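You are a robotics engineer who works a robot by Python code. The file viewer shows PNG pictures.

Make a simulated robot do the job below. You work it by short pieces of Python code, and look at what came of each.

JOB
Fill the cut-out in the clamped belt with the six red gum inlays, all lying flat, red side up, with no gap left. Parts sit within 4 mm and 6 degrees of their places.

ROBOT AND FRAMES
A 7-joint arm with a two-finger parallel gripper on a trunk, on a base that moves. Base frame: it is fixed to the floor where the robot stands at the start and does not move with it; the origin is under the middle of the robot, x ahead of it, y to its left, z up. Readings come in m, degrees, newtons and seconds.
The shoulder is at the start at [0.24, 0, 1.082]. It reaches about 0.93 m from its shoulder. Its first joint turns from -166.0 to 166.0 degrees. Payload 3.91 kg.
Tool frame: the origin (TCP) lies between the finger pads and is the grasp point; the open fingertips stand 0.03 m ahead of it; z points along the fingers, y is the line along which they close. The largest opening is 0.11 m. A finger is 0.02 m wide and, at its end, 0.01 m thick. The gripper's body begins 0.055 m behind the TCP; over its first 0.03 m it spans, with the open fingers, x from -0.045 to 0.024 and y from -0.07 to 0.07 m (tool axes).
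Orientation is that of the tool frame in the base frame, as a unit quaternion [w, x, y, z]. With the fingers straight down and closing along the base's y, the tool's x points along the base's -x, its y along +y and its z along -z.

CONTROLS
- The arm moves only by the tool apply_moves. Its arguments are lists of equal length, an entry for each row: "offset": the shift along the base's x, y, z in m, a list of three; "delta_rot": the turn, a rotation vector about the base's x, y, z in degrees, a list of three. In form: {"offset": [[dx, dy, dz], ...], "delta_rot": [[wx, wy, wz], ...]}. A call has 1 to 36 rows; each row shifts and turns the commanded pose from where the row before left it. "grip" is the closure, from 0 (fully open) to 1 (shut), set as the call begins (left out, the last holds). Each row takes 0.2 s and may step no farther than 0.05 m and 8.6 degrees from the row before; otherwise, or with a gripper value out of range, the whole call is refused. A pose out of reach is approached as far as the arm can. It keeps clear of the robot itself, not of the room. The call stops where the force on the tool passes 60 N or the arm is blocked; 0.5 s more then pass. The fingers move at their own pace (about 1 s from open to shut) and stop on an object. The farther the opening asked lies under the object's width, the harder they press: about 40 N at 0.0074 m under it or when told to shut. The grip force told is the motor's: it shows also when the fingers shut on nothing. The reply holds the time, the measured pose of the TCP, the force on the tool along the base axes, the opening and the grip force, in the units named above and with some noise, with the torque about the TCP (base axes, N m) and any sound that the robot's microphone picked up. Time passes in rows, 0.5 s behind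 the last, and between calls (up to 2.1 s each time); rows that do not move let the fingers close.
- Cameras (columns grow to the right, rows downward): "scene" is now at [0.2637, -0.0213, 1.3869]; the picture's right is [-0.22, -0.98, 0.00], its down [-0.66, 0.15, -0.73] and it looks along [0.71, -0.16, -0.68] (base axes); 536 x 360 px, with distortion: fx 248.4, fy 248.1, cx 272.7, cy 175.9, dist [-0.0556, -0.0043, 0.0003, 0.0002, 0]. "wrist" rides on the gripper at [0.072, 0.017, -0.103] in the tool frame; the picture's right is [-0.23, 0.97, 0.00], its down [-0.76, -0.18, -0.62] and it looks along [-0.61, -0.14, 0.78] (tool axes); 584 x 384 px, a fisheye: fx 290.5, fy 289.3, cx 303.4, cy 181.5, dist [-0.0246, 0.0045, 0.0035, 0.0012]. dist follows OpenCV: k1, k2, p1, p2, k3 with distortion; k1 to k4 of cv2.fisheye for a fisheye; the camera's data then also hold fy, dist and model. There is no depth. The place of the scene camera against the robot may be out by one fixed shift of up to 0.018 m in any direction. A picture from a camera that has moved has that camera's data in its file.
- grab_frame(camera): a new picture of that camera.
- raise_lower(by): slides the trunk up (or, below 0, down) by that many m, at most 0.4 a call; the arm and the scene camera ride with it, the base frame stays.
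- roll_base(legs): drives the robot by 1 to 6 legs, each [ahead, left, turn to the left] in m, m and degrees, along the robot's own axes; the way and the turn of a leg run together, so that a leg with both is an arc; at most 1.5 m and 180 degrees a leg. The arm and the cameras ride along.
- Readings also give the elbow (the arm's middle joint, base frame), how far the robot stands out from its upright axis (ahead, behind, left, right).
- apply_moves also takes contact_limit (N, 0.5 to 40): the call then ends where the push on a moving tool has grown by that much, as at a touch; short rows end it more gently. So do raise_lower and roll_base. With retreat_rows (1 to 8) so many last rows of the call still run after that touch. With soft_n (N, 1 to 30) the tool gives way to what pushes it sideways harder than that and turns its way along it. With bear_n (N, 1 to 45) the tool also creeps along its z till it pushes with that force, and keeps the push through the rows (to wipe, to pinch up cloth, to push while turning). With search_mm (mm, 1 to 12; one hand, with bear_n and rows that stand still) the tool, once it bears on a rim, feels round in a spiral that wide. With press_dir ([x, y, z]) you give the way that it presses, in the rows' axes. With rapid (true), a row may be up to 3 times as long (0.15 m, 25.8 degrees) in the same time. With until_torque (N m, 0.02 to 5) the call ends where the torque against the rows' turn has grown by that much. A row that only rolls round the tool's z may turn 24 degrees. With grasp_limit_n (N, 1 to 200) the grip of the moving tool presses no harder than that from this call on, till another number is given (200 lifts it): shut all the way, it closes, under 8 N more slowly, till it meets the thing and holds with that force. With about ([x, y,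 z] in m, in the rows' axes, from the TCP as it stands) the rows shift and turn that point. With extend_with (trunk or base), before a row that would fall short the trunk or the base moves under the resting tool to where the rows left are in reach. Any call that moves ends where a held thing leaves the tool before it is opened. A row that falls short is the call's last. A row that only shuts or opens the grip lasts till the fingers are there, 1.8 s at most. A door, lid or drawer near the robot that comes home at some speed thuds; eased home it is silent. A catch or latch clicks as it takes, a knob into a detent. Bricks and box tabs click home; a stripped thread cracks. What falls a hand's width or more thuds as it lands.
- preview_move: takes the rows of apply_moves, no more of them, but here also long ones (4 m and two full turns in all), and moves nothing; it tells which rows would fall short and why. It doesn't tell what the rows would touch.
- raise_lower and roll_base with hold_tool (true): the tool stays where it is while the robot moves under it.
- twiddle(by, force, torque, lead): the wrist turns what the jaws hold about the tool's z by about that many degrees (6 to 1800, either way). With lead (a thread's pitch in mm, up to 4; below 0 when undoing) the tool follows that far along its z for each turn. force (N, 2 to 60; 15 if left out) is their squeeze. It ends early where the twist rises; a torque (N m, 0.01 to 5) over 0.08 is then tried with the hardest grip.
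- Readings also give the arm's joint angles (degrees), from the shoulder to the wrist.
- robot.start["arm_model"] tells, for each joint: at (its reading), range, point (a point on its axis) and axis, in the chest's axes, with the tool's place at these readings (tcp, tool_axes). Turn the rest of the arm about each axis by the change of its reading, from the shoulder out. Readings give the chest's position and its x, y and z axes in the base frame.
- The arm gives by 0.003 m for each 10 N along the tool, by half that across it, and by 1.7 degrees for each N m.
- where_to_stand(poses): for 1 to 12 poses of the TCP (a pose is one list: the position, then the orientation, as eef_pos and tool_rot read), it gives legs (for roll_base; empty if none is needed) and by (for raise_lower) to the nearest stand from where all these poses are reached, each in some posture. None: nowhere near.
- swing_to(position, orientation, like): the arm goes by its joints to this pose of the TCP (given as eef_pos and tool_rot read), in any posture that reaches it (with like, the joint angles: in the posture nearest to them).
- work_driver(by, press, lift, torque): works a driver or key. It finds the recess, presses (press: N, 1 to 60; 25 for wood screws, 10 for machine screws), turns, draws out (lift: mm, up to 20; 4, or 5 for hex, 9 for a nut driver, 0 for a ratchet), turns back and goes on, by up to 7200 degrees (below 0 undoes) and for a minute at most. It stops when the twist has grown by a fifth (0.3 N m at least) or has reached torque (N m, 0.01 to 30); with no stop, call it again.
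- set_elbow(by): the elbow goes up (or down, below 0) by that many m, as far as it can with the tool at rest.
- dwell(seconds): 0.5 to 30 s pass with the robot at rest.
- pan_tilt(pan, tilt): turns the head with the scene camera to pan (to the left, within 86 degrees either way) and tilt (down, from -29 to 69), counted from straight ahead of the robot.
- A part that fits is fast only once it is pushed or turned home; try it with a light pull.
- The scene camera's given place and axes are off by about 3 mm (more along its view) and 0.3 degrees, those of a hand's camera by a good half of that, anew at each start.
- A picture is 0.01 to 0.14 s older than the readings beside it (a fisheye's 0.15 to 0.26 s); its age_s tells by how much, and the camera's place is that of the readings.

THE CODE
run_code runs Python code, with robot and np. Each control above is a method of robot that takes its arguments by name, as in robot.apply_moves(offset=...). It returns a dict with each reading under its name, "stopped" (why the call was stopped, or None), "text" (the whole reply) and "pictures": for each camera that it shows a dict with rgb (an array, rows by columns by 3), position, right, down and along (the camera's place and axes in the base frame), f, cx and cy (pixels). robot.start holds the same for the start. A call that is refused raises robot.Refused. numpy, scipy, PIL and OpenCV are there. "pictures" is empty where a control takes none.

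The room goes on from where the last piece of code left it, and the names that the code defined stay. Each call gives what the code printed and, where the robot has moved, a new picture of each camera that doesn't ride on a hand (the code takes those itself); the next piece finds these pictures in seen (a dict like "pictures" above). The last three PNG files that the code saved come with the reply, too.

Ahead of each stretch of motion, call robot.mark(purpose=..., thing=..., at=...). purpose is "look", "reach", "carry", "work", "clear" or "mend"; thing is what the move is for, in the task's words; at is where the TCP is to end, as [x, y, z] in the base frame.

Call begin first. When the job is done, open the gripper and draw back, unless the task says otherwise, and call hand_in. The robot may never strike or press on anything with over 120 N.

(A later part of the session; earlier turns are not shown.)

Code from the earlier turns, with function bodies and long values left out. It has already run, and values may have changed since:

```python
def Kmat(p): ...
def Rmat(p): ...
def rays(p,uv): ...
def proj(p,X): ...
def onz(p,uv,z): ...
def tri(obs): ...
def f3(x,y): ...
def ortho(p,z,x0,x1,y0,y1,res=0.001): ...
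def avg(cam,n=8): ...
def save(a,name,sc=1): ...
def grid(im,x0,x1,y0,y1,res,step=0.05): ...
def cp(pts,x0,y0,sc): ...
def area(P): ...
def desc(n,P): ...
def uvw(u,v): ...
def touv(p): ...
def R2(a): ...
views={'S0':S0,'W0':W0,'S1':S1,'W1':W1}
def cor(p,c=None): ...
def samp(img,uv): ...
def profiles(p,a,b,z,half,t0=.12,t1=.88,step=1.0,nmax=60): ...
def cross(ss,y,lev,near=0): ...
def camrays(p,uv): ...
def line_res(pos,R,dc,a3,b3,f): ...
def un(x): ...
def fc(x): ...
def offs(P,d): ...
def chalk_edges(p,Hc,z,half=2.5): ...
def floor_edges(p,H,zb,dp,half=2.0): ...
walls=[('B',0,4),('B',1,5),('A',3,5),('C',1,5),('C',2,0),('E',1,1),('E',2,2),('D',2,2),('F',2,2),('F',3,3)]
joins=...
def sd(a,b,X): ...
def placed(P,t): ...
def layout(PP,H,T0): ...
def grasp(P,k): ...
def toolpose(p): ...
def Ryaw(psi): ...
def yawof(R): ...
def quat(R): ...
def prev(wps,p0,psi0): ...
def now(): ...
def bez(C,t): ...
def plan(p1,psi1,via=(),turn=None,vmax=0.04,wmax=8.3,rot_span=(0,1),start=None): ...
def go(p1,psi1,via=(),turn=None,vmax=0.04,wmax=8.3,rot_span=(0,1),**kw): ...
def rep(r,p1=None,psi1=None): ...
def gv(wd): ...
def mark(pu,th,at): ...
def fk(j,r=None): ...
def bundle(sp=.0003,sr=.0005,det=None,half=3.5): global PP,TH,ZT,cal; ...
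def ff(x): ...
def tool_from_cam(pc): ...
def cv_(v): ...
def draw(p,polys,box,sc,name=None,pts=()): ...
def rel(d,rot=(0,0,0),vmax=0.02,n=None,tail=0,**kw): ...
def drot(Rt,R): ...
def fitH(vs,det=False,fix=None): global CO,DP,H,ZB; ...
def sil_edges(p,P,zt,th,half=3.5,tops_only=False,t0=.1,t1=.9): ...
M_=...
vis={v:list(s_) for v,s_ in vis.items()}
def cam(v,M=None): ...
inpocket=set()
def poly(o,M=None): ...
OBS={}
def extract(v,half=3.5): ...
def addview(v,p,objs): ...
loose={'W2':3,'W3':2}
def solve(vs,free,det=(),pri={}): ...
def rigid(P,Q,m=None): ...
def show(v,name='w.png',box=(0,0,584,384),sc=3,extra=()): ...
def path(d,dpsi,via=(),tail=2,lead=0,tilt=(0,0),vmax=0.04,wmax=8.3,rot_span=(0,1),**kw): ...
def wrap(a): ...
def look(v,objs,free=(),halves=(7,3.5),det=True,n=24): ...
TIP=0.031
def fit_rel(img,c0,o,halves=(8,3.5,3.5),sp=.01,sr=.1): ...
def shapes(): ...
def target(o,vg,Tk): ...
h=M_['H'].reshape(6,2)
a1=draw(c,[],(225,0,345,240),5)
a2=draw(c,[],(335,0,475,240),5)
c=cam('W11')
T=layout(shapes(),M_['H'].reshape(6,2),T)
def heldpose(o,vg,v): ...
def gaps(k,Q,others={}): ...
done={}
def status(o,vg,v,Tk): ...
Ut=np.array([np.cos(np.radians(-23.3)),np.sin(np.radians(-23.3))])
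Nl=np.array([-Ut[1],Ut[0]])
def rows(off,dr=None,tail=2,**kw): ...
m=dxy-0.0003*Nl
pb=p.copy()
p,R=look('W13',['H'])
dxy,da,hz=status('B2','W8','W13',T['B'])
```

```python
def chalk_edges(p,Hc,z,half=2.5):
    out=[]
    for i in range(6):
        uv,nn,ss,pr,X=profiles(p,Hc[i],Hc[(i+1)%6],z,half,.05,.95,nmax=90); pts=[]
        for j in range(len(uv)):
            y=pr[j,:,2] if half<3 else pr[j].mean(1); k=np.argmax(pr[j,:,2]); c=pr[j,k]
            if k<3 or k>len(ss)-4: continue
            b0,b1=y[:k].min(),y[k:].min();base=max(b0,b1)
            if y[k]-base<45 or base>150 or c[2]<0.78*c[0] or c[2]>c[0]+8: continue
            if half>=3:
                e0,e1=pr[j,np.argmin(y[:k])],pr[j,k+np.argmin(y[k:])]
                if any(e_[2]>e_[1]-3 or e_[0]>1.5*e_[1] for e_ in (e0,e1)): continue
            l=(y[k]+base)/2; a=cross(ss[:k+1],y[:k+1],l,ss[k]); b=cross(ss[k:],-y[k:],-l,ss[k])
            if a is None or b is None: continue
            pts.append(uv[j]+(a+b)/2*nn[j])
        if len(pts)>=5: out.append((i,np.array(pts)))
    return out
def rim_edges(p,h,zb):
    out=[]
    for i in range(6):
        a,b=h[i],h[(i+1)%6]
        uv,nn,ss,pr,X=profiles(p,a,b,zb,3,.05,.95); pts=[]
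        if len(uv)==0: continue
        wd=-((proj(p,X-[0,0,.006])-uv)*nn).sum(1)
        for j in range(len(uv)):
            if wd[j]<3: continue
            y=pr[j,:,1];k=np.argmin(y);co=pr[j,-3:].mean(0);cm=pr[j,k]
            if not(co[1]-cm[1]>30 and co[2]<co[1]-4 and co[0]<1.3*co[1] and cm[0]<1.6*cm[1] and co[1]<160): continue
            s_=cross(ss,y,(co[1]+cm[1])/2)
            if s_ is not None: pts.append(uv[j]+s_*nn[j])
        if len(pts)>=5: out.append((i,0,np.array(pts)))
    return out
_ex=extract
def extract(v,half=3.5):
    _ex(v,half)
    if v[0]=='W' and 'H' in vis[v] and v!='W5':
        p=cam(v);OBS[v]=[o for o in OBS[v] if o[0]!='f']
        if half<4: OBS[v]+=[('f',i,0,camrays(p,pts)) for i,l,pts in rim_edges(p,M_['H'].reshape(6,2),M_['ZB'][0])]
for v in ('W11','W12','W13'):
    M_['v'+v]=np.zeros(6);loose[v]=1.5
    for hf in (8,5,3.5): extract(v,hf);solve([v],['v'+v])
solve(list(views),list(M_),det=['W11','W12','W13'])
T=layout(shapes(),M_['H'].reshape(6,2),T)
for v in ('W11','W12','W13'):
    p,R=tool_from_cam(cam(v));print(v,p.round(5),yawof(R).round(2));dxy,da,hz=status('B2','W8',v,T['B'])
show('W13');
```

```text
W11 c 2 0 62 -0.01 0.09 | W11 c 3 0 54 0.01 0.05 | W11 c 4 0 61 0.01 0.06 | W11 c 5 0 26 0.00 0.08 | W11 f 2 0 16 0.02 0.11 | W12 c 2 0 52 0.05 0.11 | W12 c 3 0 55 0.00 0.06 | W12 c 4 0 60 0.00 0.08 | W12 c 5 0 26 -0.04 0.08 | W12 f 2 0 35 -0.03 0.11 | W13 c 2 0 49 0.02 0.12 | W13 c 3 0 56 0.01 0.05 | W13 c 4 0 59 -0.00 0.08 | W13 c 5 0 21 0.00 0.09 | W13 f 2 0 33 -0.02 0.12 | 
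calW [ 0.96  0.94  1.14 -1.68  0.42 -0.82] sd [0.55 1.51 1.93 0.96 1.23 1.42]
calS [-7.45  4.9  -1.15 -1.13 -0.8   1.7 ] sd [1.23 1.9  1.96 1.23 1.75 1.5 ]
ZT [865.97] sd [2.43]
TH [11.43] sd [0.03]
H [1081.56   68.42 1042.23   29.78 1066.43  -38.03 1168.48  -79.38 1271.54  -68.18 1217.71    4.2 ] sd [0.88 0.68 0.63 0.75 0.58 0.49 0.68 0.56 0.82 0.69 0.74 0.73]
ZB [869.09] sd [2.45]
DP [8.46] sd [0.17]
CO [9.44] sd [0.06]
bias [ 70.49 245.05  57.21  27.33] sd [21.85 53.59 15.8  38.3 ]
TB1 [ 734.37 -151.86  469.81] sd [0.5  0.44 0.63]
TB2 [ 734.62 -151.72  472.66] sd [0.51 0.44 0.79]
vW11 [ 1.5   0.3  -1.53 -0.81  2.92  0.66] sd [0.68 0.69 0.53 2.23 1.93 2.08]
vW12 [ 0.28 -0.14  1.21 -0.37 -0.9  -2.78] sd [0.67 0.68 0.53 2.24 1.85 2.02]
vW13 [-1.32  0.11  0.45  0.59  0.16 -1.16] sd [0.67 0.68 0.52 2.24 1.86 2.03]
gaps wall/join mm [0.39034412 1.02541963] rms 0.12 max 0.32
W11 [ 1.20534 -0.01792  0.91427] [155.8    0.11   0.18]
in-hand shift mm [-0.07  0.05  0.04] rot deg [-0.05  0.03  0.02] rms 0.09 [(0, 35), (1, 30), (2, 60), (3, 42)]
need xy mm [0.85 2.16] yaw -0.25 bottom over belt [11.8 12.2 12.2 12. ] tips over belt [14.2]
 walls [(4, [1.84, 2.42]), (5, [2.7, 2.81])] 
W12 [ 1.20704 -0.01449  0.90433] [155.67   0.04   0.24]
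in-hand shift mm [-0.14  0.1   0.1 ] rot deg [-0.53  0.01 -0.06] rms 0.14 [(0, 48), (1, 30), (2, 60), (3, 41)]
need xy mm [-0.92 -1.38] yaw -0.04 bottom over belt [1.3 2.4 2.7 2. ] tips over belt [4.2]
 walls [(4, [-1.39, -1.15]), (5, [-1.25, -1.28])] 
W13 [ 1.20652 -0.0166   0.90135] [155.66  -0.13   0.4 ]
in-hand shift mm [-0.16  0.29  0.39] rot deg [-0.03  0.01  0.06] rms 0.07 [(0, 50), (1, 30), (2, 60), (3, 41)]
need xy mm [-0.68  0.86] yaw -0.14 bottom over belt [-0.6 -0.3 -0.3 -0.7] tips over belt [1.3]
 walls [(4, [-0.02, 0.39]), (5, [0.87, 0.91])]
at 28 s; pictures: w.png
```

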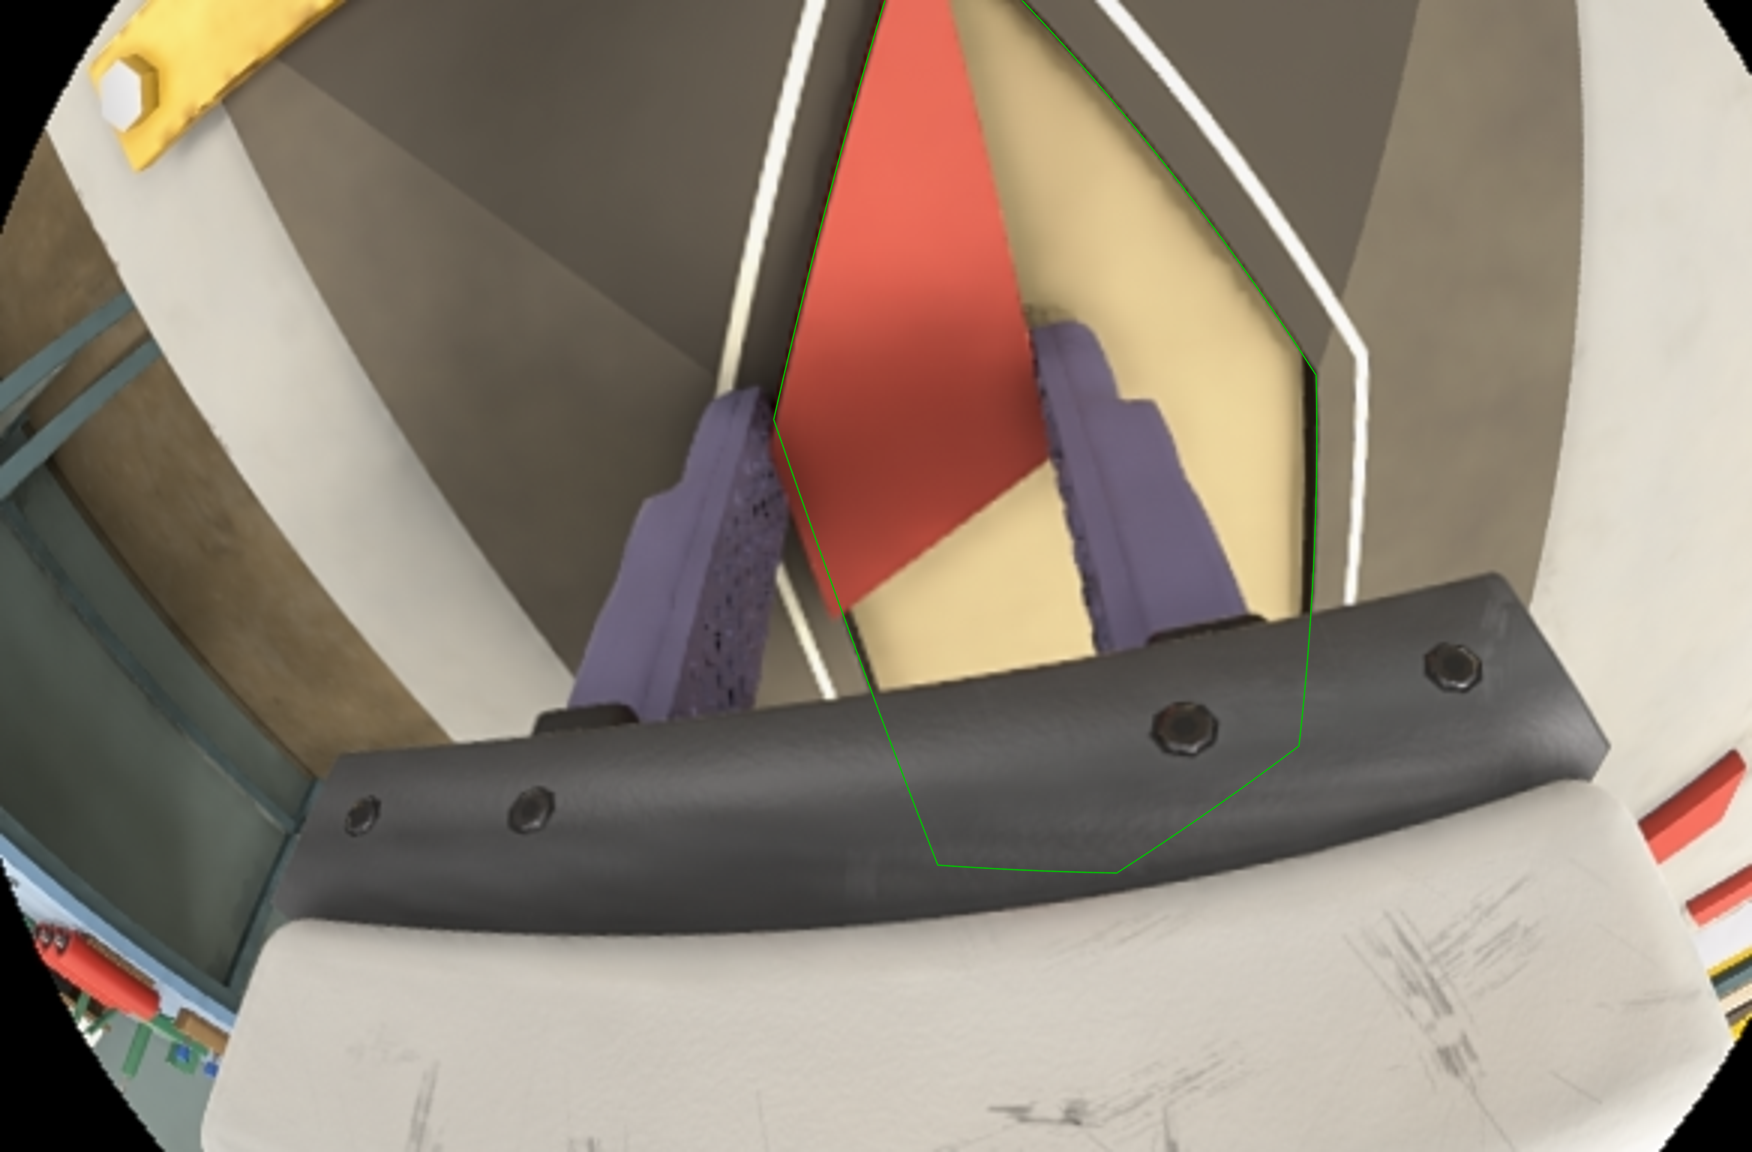

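```python
def look(v,objs,free=(),halves=(8,5,3.5,3.5),det=True,n=24):
    addview(v,avg('wrist',n),objs);loose[v]=1.5
    for i,hf in enumerate(halves):
        extract(v,hf); solve([v],['v'+v]+list(free),det=[v] if det and i==len(halves)-1 else ())
    p,R=tool_from_cam(cam(v));print(v,'tool',p.round(5),yawof(R).round(2),'vs reading',((p-toolpose(views[v])[0])*1000).round(1)); return p,R
pb=p.copy();m=np.array([-0.0013,-0.0005])
r=rows([[*m,0]],tail=3)
p,R=look('W14',['H']);print('cmd',m*1000,'got',(p-pb)*1000);dxy,da,hz=status('B2','W8','W14',T['B']);show('W14',box=(200,0,480,240),sc=5);
```

```text
t 28.9 stopped None pose [ 1.2055 -0.0175  0.8967] [155.59  -0.26   0.44] err mm None F [1.1, -0.5, 3.3] T [0.1, 0.0, 0.01] w 0.0441 gf 18.2 j [-13.6, 92.5, 94.1, 27.9, 85.6, 90.3, -4.9] elbow [0.8746, 0.1285, 1.0951] chest [0.4177, 0.1972, 1.0812]
['mean force: [0.03, -0.52, 4.01]', "joints allow a turn about the tool's z of: [170.0, -160.0]"]
W14 c 2 0 49 -0.01 0.13 | W14 c 3 0 56 -0.00 0.05 | W14 c 4 0 59 0.00 0.08 | W14 c 5 0 21 -0.00 0.09 | W14 f 2 0 33 0.00 0.13 | 
vW14 [-1.27  0.03  0.53  0.49 -0.29 -1.73] sd [0.27 0.37 0.08 1.92 1.44 1.69]
W14 tool [ 1.20654 -0.01661  0.90125] [155.66  -0.15   0.42] vs reading [1.  0.9 4.6]
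cmd [-1.3 -0.5] got [ 0.01206012 -0.00531029 -0.10371173]
in-hand shift mm [-0.15  0.27  0.36] rot deg [-0.03  0.01  0.05] rms 0.07 [(0, 50), (1, 29), (2, 60), (3, 41)]
need xy mm [-0.69  0.83] yaw -0.14 bottom over belt [-0.8 -0.4 -0.4 -0.9] tips over belt [1.2]
 walls [(4, [-0.03, 0.37]), (5, [0.85, 0.89])]
at 29 s; pictures: scene, w.png
```

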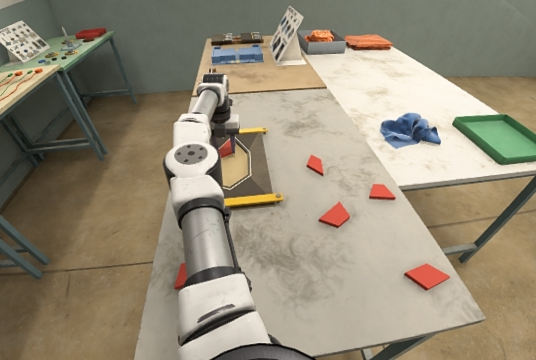

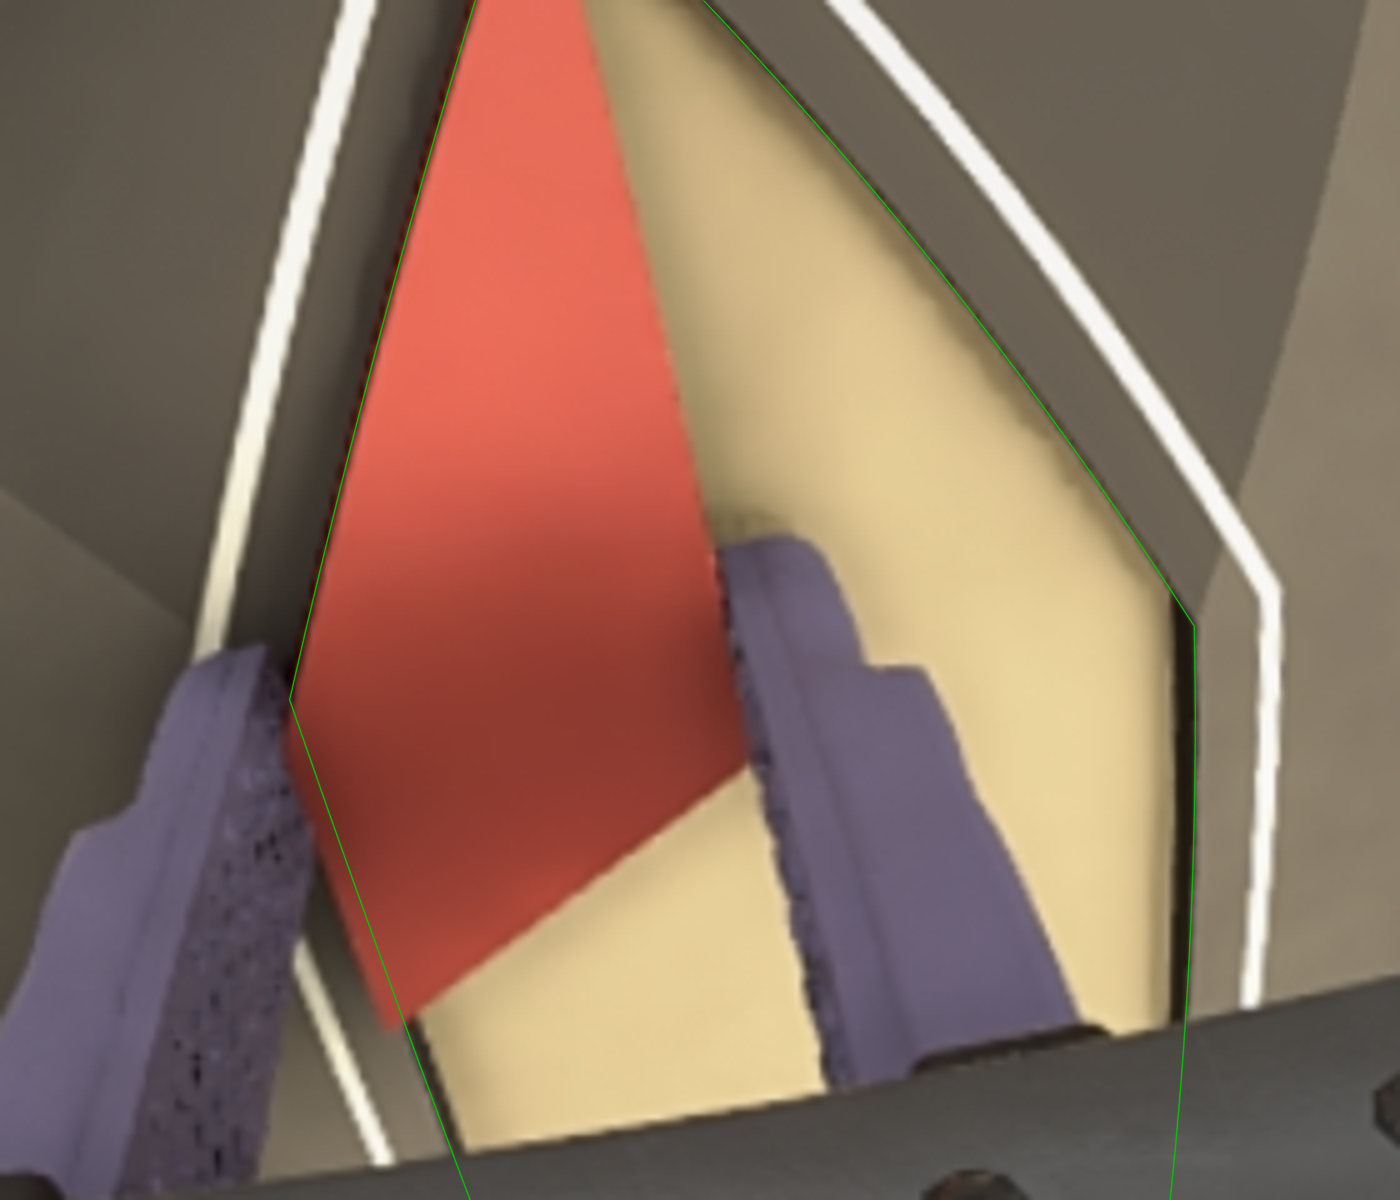

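```python
pb=p.copy();m=np.array([-0.0008,-0.0005])
r=rows([[*m,0]],tail=3)
p,R=look('W15',['H']);print('cmd',m*1000,'got',(p-pb)*1000);dxy,da,hz=status('B2','W8','W15',T['B'])
```

```text
t 29.8 stopped None pose [ 1.204  -0.0176  0.8965] [155.5   -0.25   0.23] err mm None F [1.8, 0.6, 2.7] T [0.12, -0.04, -0.02] w 0.0442 gf 18.0 j [-14.4, 92.6, 94.0, 29.6, 85.5, 90.2, -5.7] elbow [0.8768, 0.1324, 1.096] chest [0.4179, 0.1972, 1.0812]
['mean force: [1.56, 0.66, 2.74]', "joints allow a turn about the tool's z of: [170.0, -160.0]"]
W15 c 2 0 50 0.02 0.14 | W15 c 3 0 55 0.00 0.05 | W15 c 4 0 60 0.01 0.07 | W15 c 5 0 19 0.02 0.07 | W15 f 2 0 34 0.01 0.12 | 
vW15 [-0.69 -0.27  0.11  0.    0.4  -1.78] sd [0.28 0.37 0.07 1.89 1.48 1.7 ]
W15 tool [ 1.20494 -0.01749  0.90125] [155.6   -0.1    0.21] vs reading [1.  0.1 4.7]
cmd [-0.8 -0.5] got [-1.59206425 -0.87751751 -0.00117076]
in-hand shift mm [-0.18  0.37  0.48] rot deg [-0.01  0.01  0.08] rms 0.07 [(1, 29), (2, 60), (3, 41)]
need xy mm [0.84 1.9 ] yaw -0.11 bottom over belt [-0.5 -0.4 -0.4 -0.7] tips over belt [1.2]
 walls [(4, [1.87, 2.23]), (5, [2.46, 2.48])]
at 30 s; pictures: scene
```

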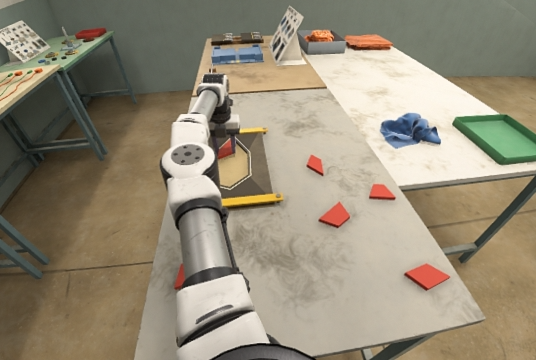

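```python
pb=p.copy();m=np.array([0.0015,0.0028])
r=rows([[*m,0.0004]],tail=3)
p,R=look('W16',['H']);print('cmd',m*1000,'got',(p-pb)*1000);dxy,da,hz=status('B2','W8','W16',T['B'])
```

```text
t 30.8 stopped None pose [ 1.2047 -0.0156  0.8959] [155.63  -0.02   0.02] err mm None F [-0.4, -1.9, 2.8] T [0.08, 0.02, -0.02] w 0.0441 gf 17.9 j [-14.3, 92.6, 93.9, 28.9, 85.4, 90.3, -5.1] elbow [0.8768, 0.1324, 1.096] chest [0.4177, 0.1971, 1.0812]
['mean force: [-0.66, -1.57, 2.73]', "joints allow a turn about the tool's z of: [170.0, -160.0]"]
W16 c 2 0 51 0.01 0.12 | W16 c 3 0 54 0.01 0.05 | W16 c 4 0 59 -0.01 0.07 | W16 c 5 0 22 -0.03 0.14 | W16 f 2 0 34 -0.01 0.11 | 
vW16 [-0.38  0.27 -0.51  0.47 -1.1  -0.25] sd [0.27 0.37 0.08 1.89 1.43 1.69]
W16 tool [ 1.20558 -0.01558  0.90141] [155.61   0.09  -0.01] vs reading [0.9 0.  5.5]
cmd [1.5 2.8] got [0.63625358 1.90315731 0.1622781 ]
in-hand shift mm [-0.17  0.36  0.47] rot deg [-0.02  0.01  0.09] rms 0.09 [(0, 50), (1, 29), (2, 60), (3, 41)]
need xy mm [0.33 0.11] yaw -0.12 bottom over belt [-0.4 -0.3 -0.4 -0.4] tips over belt [1.3]
 walls [(4, [0.39, 0.76]), (5, [0.63, 0.66])]
at 31 s; pictures: scene
```

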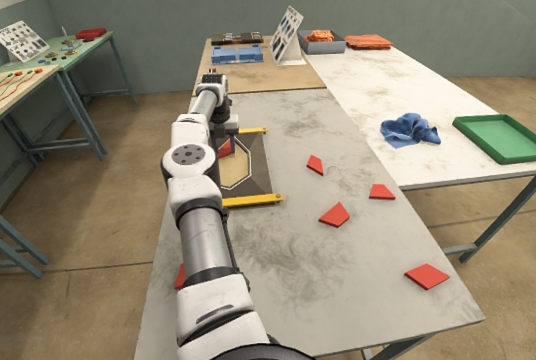

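```python
mark('clear','red gum inlay',now()[0])
r=rows([[0,0,0.0002]],tail=3,grip=gv(0.054))
M_['TB3']=T['B'].copy();inpocket.add('B3')
p,R=look('W17',['H','B3'],['TB3']);gaps('B',poly('B3')[0]);show('W17');
```

```text
t 32.2 stopped None pose [ 1.2046 -0.0152  0.8959] [155.66  -0.07   0.06] err mm None F [-0.6, -2.1, 1.9] T [0.02, -0.04, 0.02] w 0.0543 gf 0.0 j [-14.4, 92.6, 93.9, 29.2, 85.4, 90.2, -5.3] elbow [0.8742, 0.1354, 1.0972] chest [0.4178, 0.1971, 1.0812]
['mean force: [-0.14, -1.2, 2.43]', "joints allow a turn about the tool's z of: [170.0, -160.0]"]
W17 c 2 0 51 -0.04 0.18 | W17 c 3 0 54 0.03 0.09 | W17 c 4 0 60 -0.01 0.08 | W17 c 5 0 29 -1.21 0.17 | W17 B3 0 0 50 0.22 0.09 | W17 B3 1 0 34 0.04 0.06 | W17 B3 2 0 60 0.14 0.17 | W17 B3 3 0 54 0.11 0.10 | W17 f 2 0 35 -0.22 0.13 | 
vW17 [-3.33 -2.01  0.8  -4.03 14.95 13.63] sd [0.16 0.34 0.06 1.98 0.85 1.23]
TB3 [ 1214.47   -18.27 -2010.33] sd [0.06 0.05 0.76]
W17 tool [ 1.20652 -0.01481  0.89928] [155.59   1.    -0.77] vs reading [1.9 0.4 3.4]
 walls [(4, [-0.24, 0.2]), (5, [0.03, 0.08])]
at 32 s; pictures: scene, w.png
```

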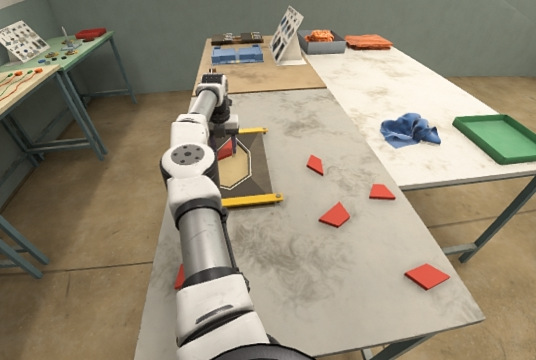

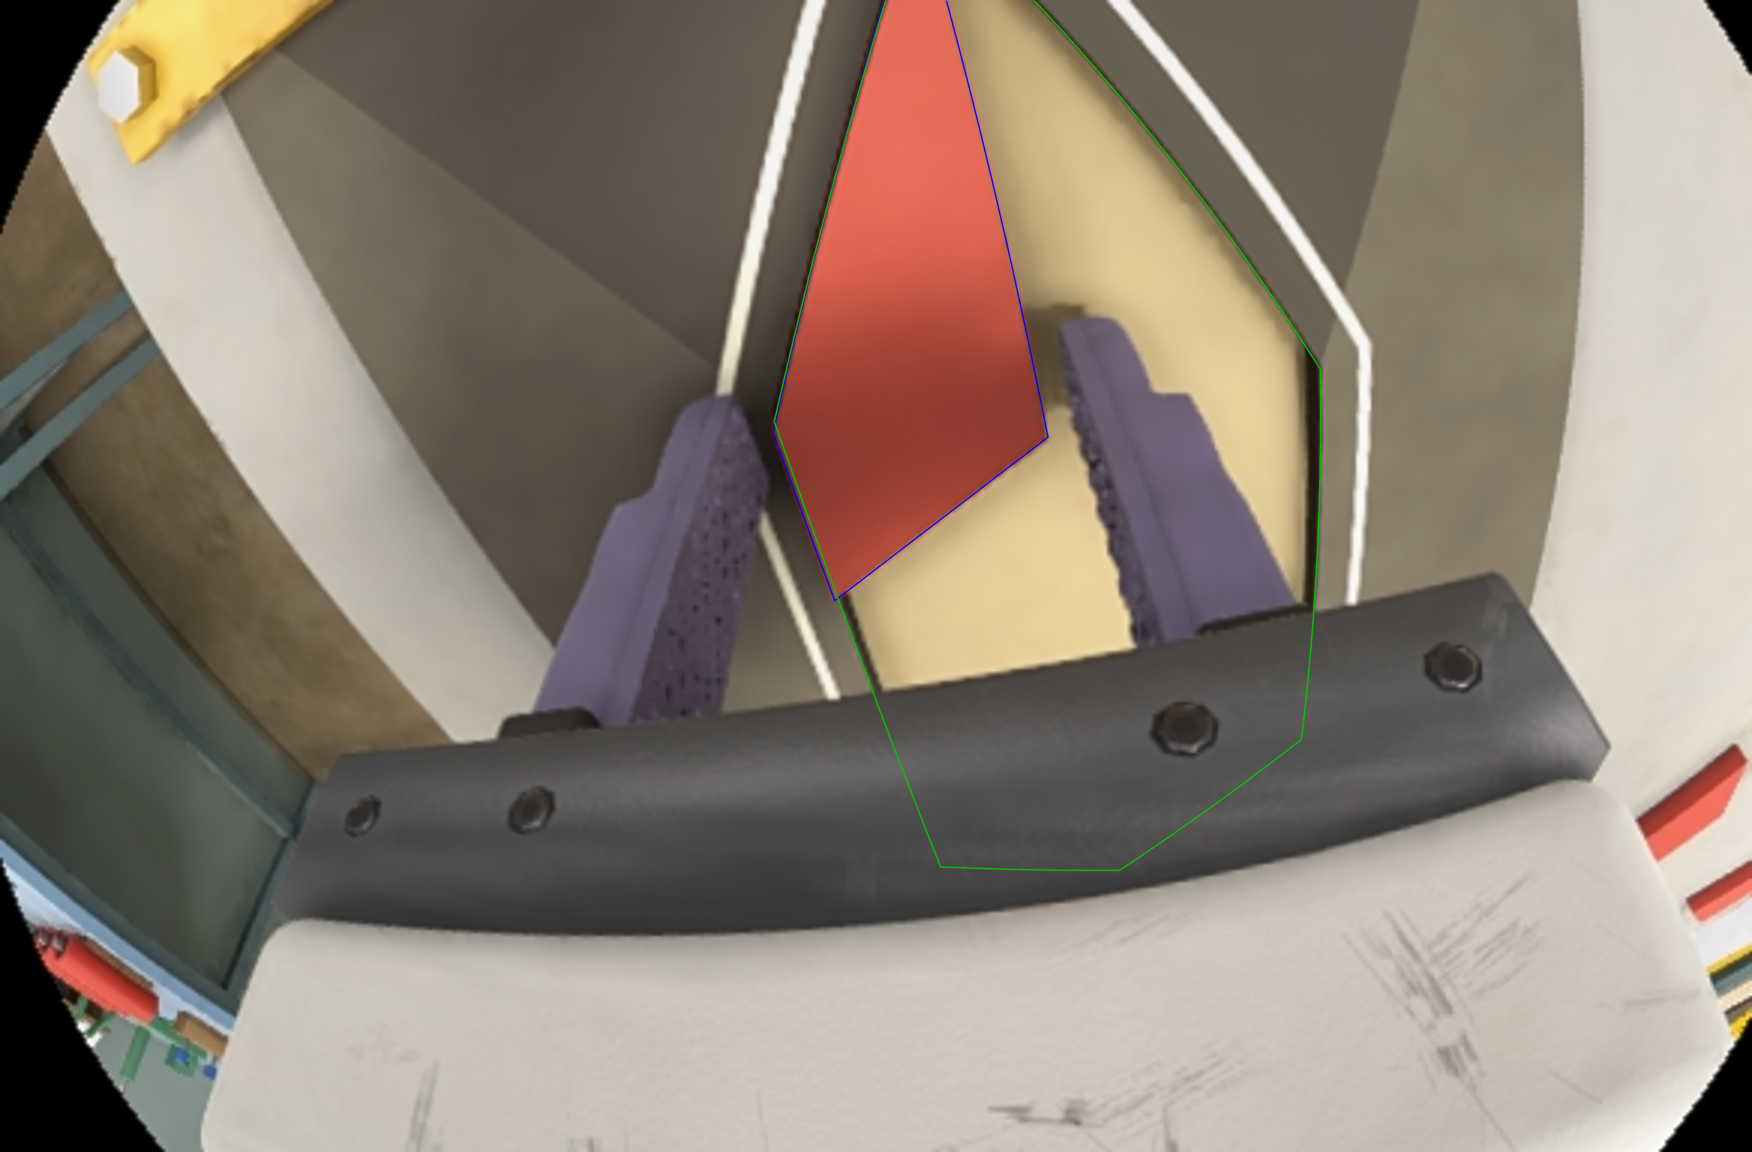

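```python
M_['TB3']=np.r_[M_['TB3'][:3],0.873];M_['vW17']=np.zeros(6)
for hf in (5,3.5,3.5): extract('W17',hf);solve(['W17'],['vW17','TB3'])
solve(['W17'],['vW17','TB3'],det=['W17']);print(tool_from_cam(cam('W17'))[0],M_['ZB']);gaps('B',poly('B3')[0])
fit_rel(views['W17'],cam('W17'),'B3');
save(avg('scene')['rgb'][110:215,185:290],'c.png',9)
```

```text
W17 c 2 0 51 -0.01 0.13 | W17 c 3 0 54 -0.00 0.05 | W17 c 4 0 60 0.00 0.08 | W17 c 5 0 30 -0.01 0.09 | W17 B3 0 0 53 0.02 0.09 | W17 B3 1 0 35 -0.03 0.04 | W17 B3 2 0 60 0.01 0.07 | W17 B3 3 0 53 0.01 0.09 | W17 f 2 0 34 -0.00 0.10 | 
vW17 [-0.36  0.24 -0.51  0.11 -2.11 -0.94] sd [0.23 0.34 0.06 1.78 1.21 1.47]
TB3 [ 1214.29   -18.34 -2009.86   874.62] sd [0.06 0.04 0.64 0.12]
[ 1.20558349 -0.01514066  0.90140686] [0.86908756]
 walls [(4, [-0.09, 0.39]), (5, [0.17, 0.25])] 
in-hand shift mm [ 0.04 -0.01 -0.09] rot deg [-0.11  0.6  -0.02] rms 0.07 [(0, 53), (1, 34), (2, 60), (3, 53)]
at 32 s; pictures: c.png
```

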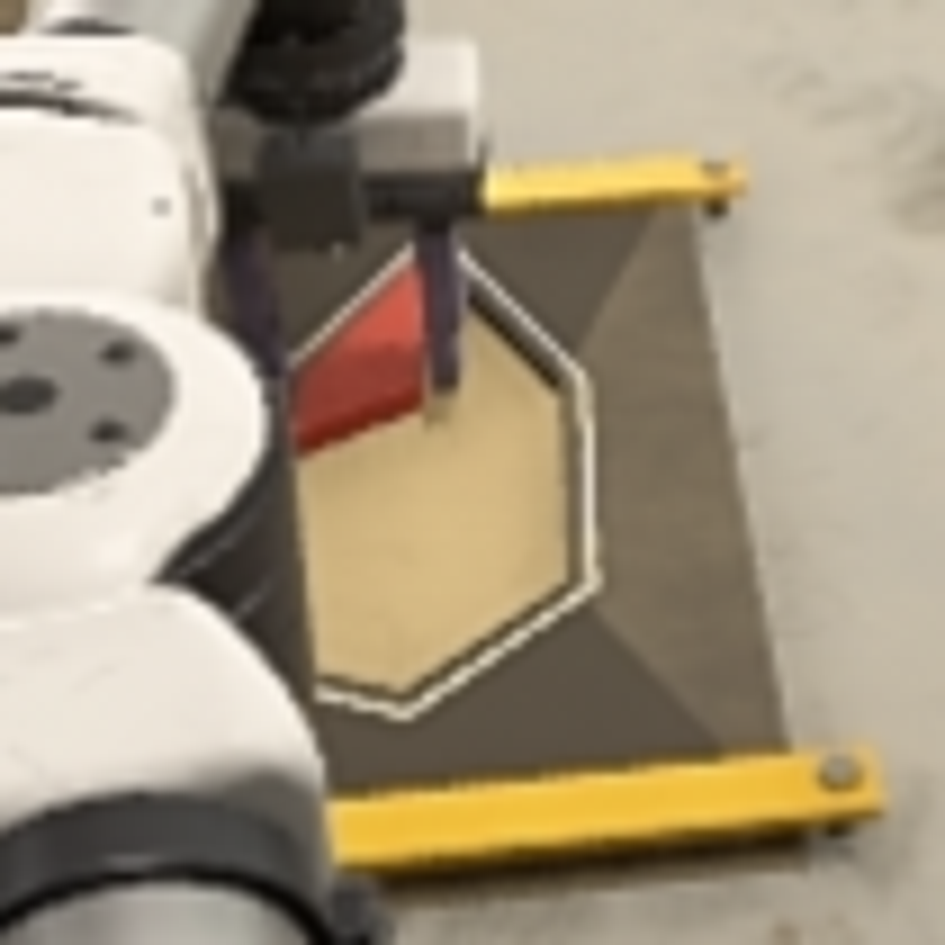

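```python
done['B']='B3'
p=tool_from_cam(cam('W17'))[0];d=np.array([-0.045,-0.015,0.095])
mark('clear','red gum inlay',now()[0]+d)
r=path(d,-5,via=[[0,0,0.06]],rot_span=(.3,1),grip=gv(0.066))
p,R=look('W18',['H','B3']);addview('S18',avg('scene'),['A','C','D','E','F','H','B3'])
for hf in (5,3.5): extract('S18',hf);solve(['S18'],['vS18'])
solve(list(views),list(M_),det=['W18','S18']);show('W18');T=layout(shapes(),M_['H'].reshape(6,2),T);gaps('B',poly('B3')[0])
```

```text
t 33.9 stopped None pose [ 1.1623 -0.032   0.9909] [150.65  -0.14   0.13] err mm [ 2.7 -1.7 -0. ] F [-0.9, -0.2, -0.7] T [-0.02, -0.02, -0.02] w 0.0661 gf 0.1 j [-21.8, 100.6, 90.4, 47.8, 81.9, 96.7, -12.1] elbow [0.8741, 0.1789, 1.1465] chest [0.418, 0.197, 1.0811]
['mean force: [-0.44, -0.17, -0.01]', "joints allow a turn about the tool's z of: [180.0, -160.0]"]
W18 c 0 0 56 0.19 0.16 | W18 c 1 0 49 0.03 0.06 | W18 c 2 0 52 -0.03 0.19 | W18 c 3 0 18 0.17 0.08 | W18 c 4 0 43 0.16 0.08 | W18 c 5 0 90 0.01 0.12 | W18 B3 0 0 36 -0.09 0.03 | W18 B3 1 0 36 0.00 0.04 | W18 B3 2 0 49 0.11 0.08 | W18 f 0 0 47 -0.30 0.15 | W18 f 1 0 11 -0.25 0.10 | 
vW18 [-2.4  -0.04 -1.18 -1.9   8.49  0.36] sd [0.31 0.27 0.07 0.94 0.98 1.06]
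W18 tool [ 1.16408 -0.03171  0.99689] [150.94   0.39  -0.13] vs reading [1.8 0.3 6. ]
W18 c 0 0 56 0.13 0.12 | W18 c 1 0 49 0.01 0.05 | W18 c 2 0 52 -0.02 0.16 | W18 c 3 0 18 0.10 0.07 | W18 c 4 0 43 0.02 0.06 | W18 c 5 0 90 -0.00 0.06 | W18 B3 0 0 36 -0.06 0.03 | W18 B3 1 0 36 0.04 0.04 | W18 B3 2 0 49 0.01 0.07 | W18 f 0 0 47 -0.18 0.13 | W18 f 1 0 11 -0.05 0.09 | S18 A 0 1 22 -0.03 0.05 | S18 A 0 0 22 0.01 0.03 | S18 A 1 1 20 0.05 0.04 | S18 A 2 0 21 0.02 0.06 | S18 A 3 0 18 0.01 0.02 | S18 C 0 1 16 -0.11 0.07 | S18 C 0 0 15 -0.07 0.05 | S18 C 1 1 11 -0.02 0.09 | S18 C 2 0 14 -0.06 0.04 | S18 C 3 0 21 -0.02 0.06 | S18 D 0 1 20 0.02 0.04 | S18 D 0 0 19 0.03 0.06 | S18 D 1 0 14 -0.02 0.05 | S18 D 2 0 8 0.02 0.08 | S18 D 3 1 9 0.02 0.07 | S18 E 0 1 14 -0.06 0.05 | S18 E 0 0 14 0.03 0.06 | S18 E 1 0 11 -0.08 0.07 | S18 E 2 0 8 -0.10 0.05 | S18 E 3 0 8 -0.05 0.05 | S18 F 0 0 9 0.10 0.04 | S18 F 3 1 9 0.05 0.10 | S18 F 3 0 6 0.06 0.04 | S18 c 0 0 19 0.07 0.10 | S18 c 1 0 22 -0.02 0.07 | S18 c 2 0 20 -0.02 0.17 | S18 c 3 0 21 0.05 0.04 | S18 c 4 0 5 0.07 0.02 | S18 c 5 0 29 0.09 0.13 | S18 f 0 0 14 0.00 0.12 | S18 f 1 0 18 -0.05 0.07 | S18 f 2 0 18 0.07 0.15 | S18 f 3 1 14 0.07 0.07 | S18 f 5 1 15 -0.03 0.14 | S18 B3 0 0 14 -0.19 0.16 | S18 B3 1 0 5 0.24 0.16 | S18 B3 2 0 11 0.10 0.10 | 
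calW [ 1.39  1.28  1.71 -0.92 -0.08 -0.17] sd [0.51 1.51 1.93 0.9  1.18 1.36]
calS [-8.57  4.65 -0.27 -1.3   0.82  2.06] sd [1.13 1.88 1.92 1.12 1.61 1.41]
ZT [865.41] sd [2.43]
TH [11.44] sd [0.03]
H [1081.8    67.68 1042.22   29.37 1066.32  -38.52 1167.57  -79.68 1270.36  -68.66 1216.93    3.39] sd [0.51 0.5  0.47 0.44 0.42 0.38 0.48 0.45 0.62 0.58 0.56 0.56]
ZB [869.24] sd [2.43]
DP [8.09] sd [0.16]
CO [9.35] sd [0.04]
bias [ 62.41 137.04  53.64  27.58] sd [21.39 49.55 14.69 33.96]
TB1 [ 735.04 -152.08  470.08] sd [0.44 0.41 0.62]
TB2 [ 735.28 -151.96  472.99] sd [0.45 0.41 0.79]
TB3 [ 1212.97   -18.62 -2010.25   874.02] sd [0.55 0.52 1.12 2.43]
vW18 [-0.68  1.1  -0.27  2.79  3.72  0.07] sd [0.61 0.59 0.4  1.8  1.83 1.65]
vS18 [-0.11  0.32  0.01  0.15  0.18  0.13] sd [0.63 0.59 0.46 1.06 1.07 0.92]
gaps wall/join mm [0.41495804 0.56552518] rms 0.12 max 0.35
 walls [(4, [-0.02, 0.46]), (5, [-0.12, 0.04])]
at 34 s; pictures: scene, w.png
```

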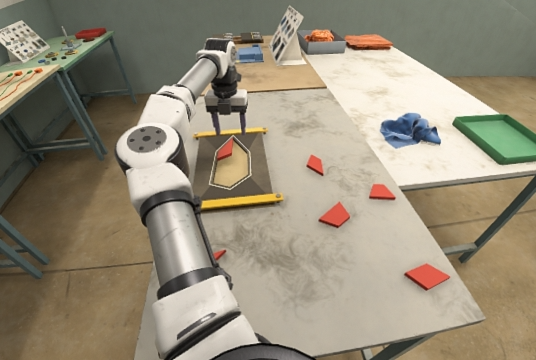

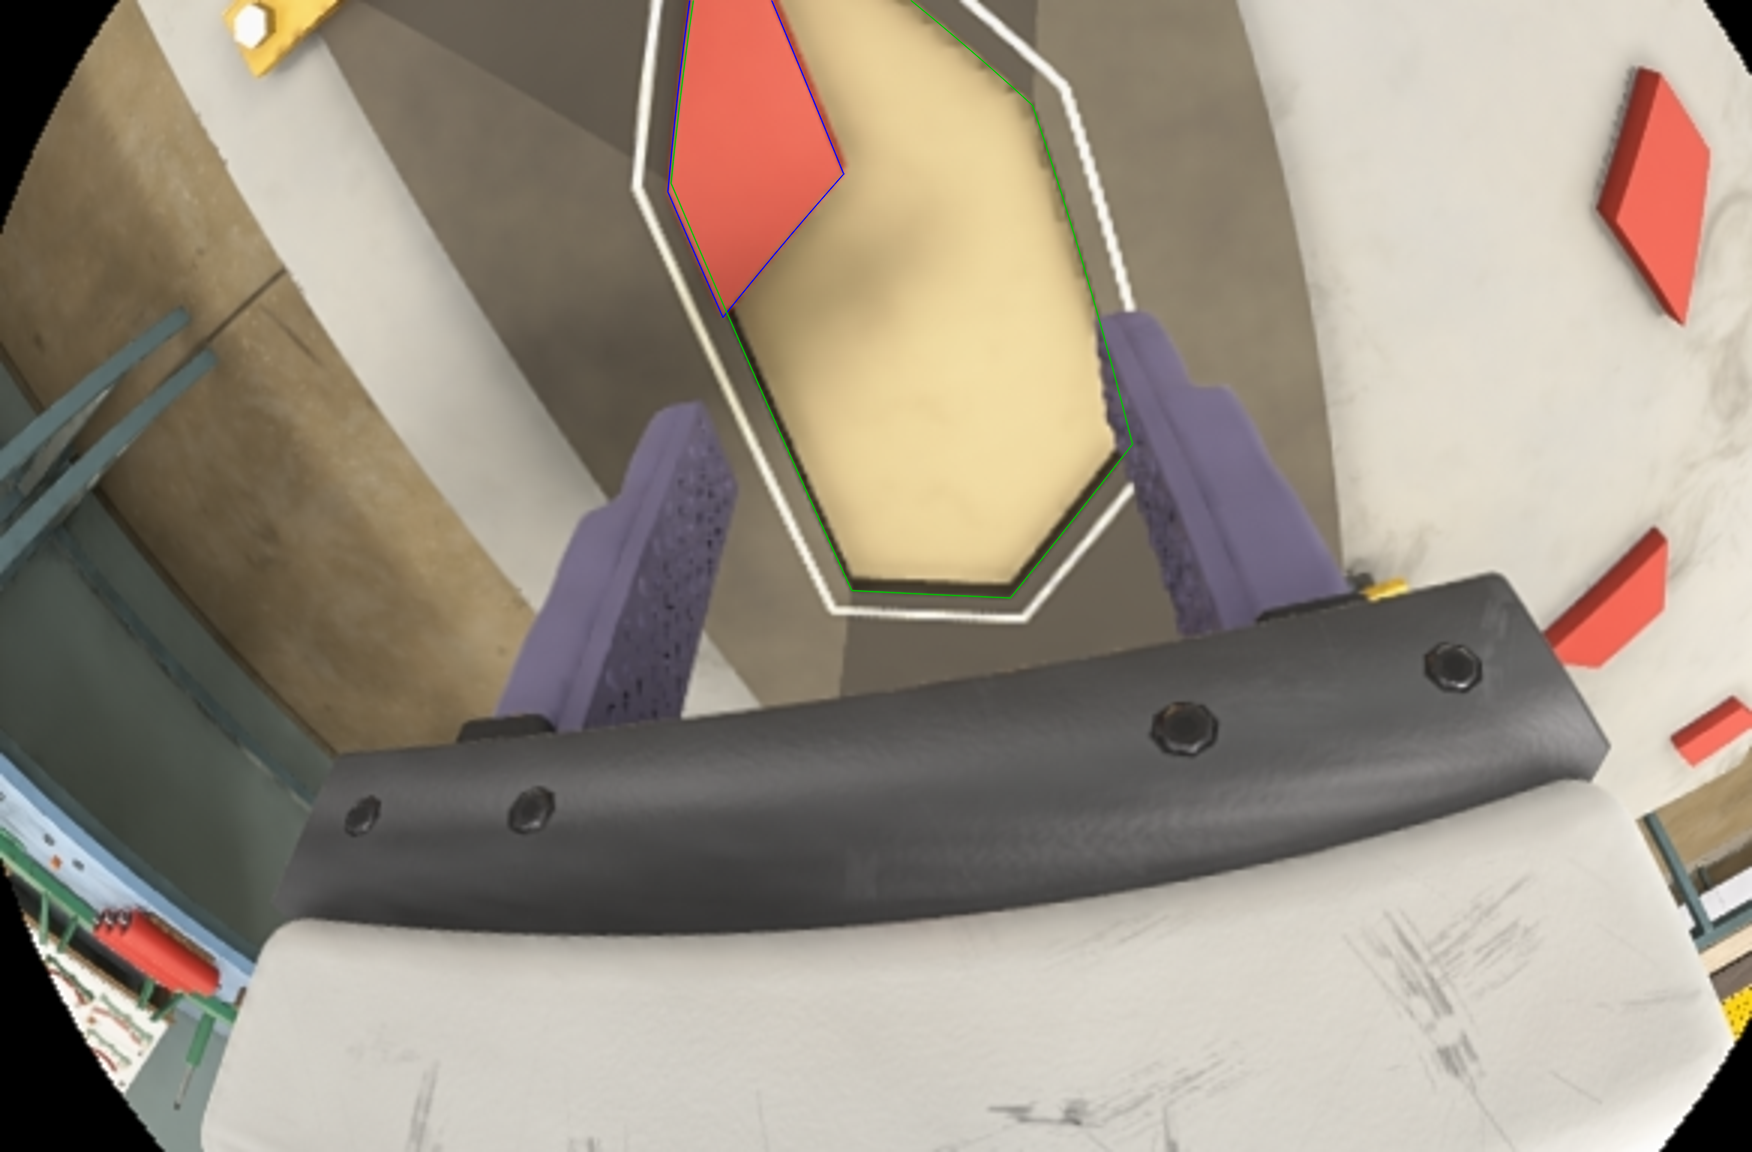

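```python
vis['W18']+=['E','C','A'];extract('W18',5);solve(['W18'],['vW18']);extract('W18')
for v in views: OBS[v]=[o for o in OBS[v] if not(o[0]=='f' and o[2]==1)]
def full(det=()):
    global T
    solve(list(views),[k for k in M_ if k!='DP'],det=det);T=layout(shapes(),M_['H'].reshape(6,2),T)
    print({k:M_[k].round(5) for k in('ZT','TH','ZB','CO')},'proud',{k:round((poly(o)[1]-M_['ZB'][0])*1000,2) for k,o in done.items()})
    for k,o in done.items(): print(k,end='');gaps(k,poly(o)[0],{j:poly(s_)[0] for j,s_ in done.items()})
full()
def reach(k,v,flip,shift=0,up=0.012,via0=(0,0,0.08),turn=None,**kw):
    p,R=tool_from_cam(cam(v));g,a,wd,_=grasp(poly(k)[0],k);g=g+shift*np.array([np.cos(np.radians(a)),np.sin(np.radians(a))])
    z=M_['ZT'][0]-0.008+TIP;d=np.r_[g,z+up]-p;dp=wrap(a+flip-yawof(R)[0])
    if turn is not None and dp*turn<0: dp+=360*turn
    print('reach',d,dp);mark('reach','red gum inlay',[*g,z-0.005])
    return path(d,dp,via=[via0,d+[0,0,0.09],d+[0,0,0.06]],rot_span=(kw.pop('r0',0),.93),grip=gv(wd+0.019),tail=1,**kw)
r=reach('A','W18',180,via0=(-0.1,-0.04,0.01))
p,R=look('W19',['A','C']);show('W19');print(grasp(poly('A')[0],'A'))
```

```text
gaps wall/join mm [0.56314047 0.52170751] rms 0.11 max 0.32
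{'ZT': array([0.86546]), 'TH': array([0.01147]), 'ZB': array([0.86864]), 'CO': array([0.00936])} proud {'B': np.float64(5.04)}
B walls [(4, [0.03, 0.52]), (5, [-0.02, 0.14])] 
reach [-0.57595274 -0.22225794 -0.09546924] -68.3495545049131
t 38.0 stopped None pose [ 0.5828 -0.2516  0.8934] [82.17 -0.21  0.15] err mm [-3.5  2.7 -2. ] F [0.4, -0.2, 0.1] T [-0.01, -0.03, 0.03] w 0.0661 gf 0.2 j [6.6, 97.6, 92.0, 118.5, 84.4, 84.8, -41.9] elbow [0.8345, 0.0104, 1.1301] chest [0.4179, 0.1971, 1.0812]
["joints allow a turn about the tool's z of: [210.0, -130.0]"]
W19 A 0 0 60 -0.08 0.09 | W19 A 1 0 60 0.08 0.08 | W19 A 2 1 60 -0.23 0.08 | W19 A 2 0 60 0.13 0.08 | W19 A 3 0 60 0.11 0.11 | W19 C 1 1 13 0.31 0.10 | W19 C 2 1 24 -0.18 0.06 | W19 C 2 0 22 0.06 0.08 | W19 C 3 0 23 0.05 0.08 | 
vW19 [-2.28  3.72 -4.23  1.81 -4.46 -1.72] sd [0.11 0.24 0.06 1.41 0.65 0.52]
W19 tool [ 0.58513 -0.25241  0.90343] [82.03 -0.29 -0.01] vs reading [ 2.3 -0.8 10. ]
(array([ 0.58567357, -0.25389032]), np.float64(-97.73265784720647), np.float64(0.04665495278280313), np.float64(0.03979517304008212))
at 38 s; pictures: scene, w.png
```

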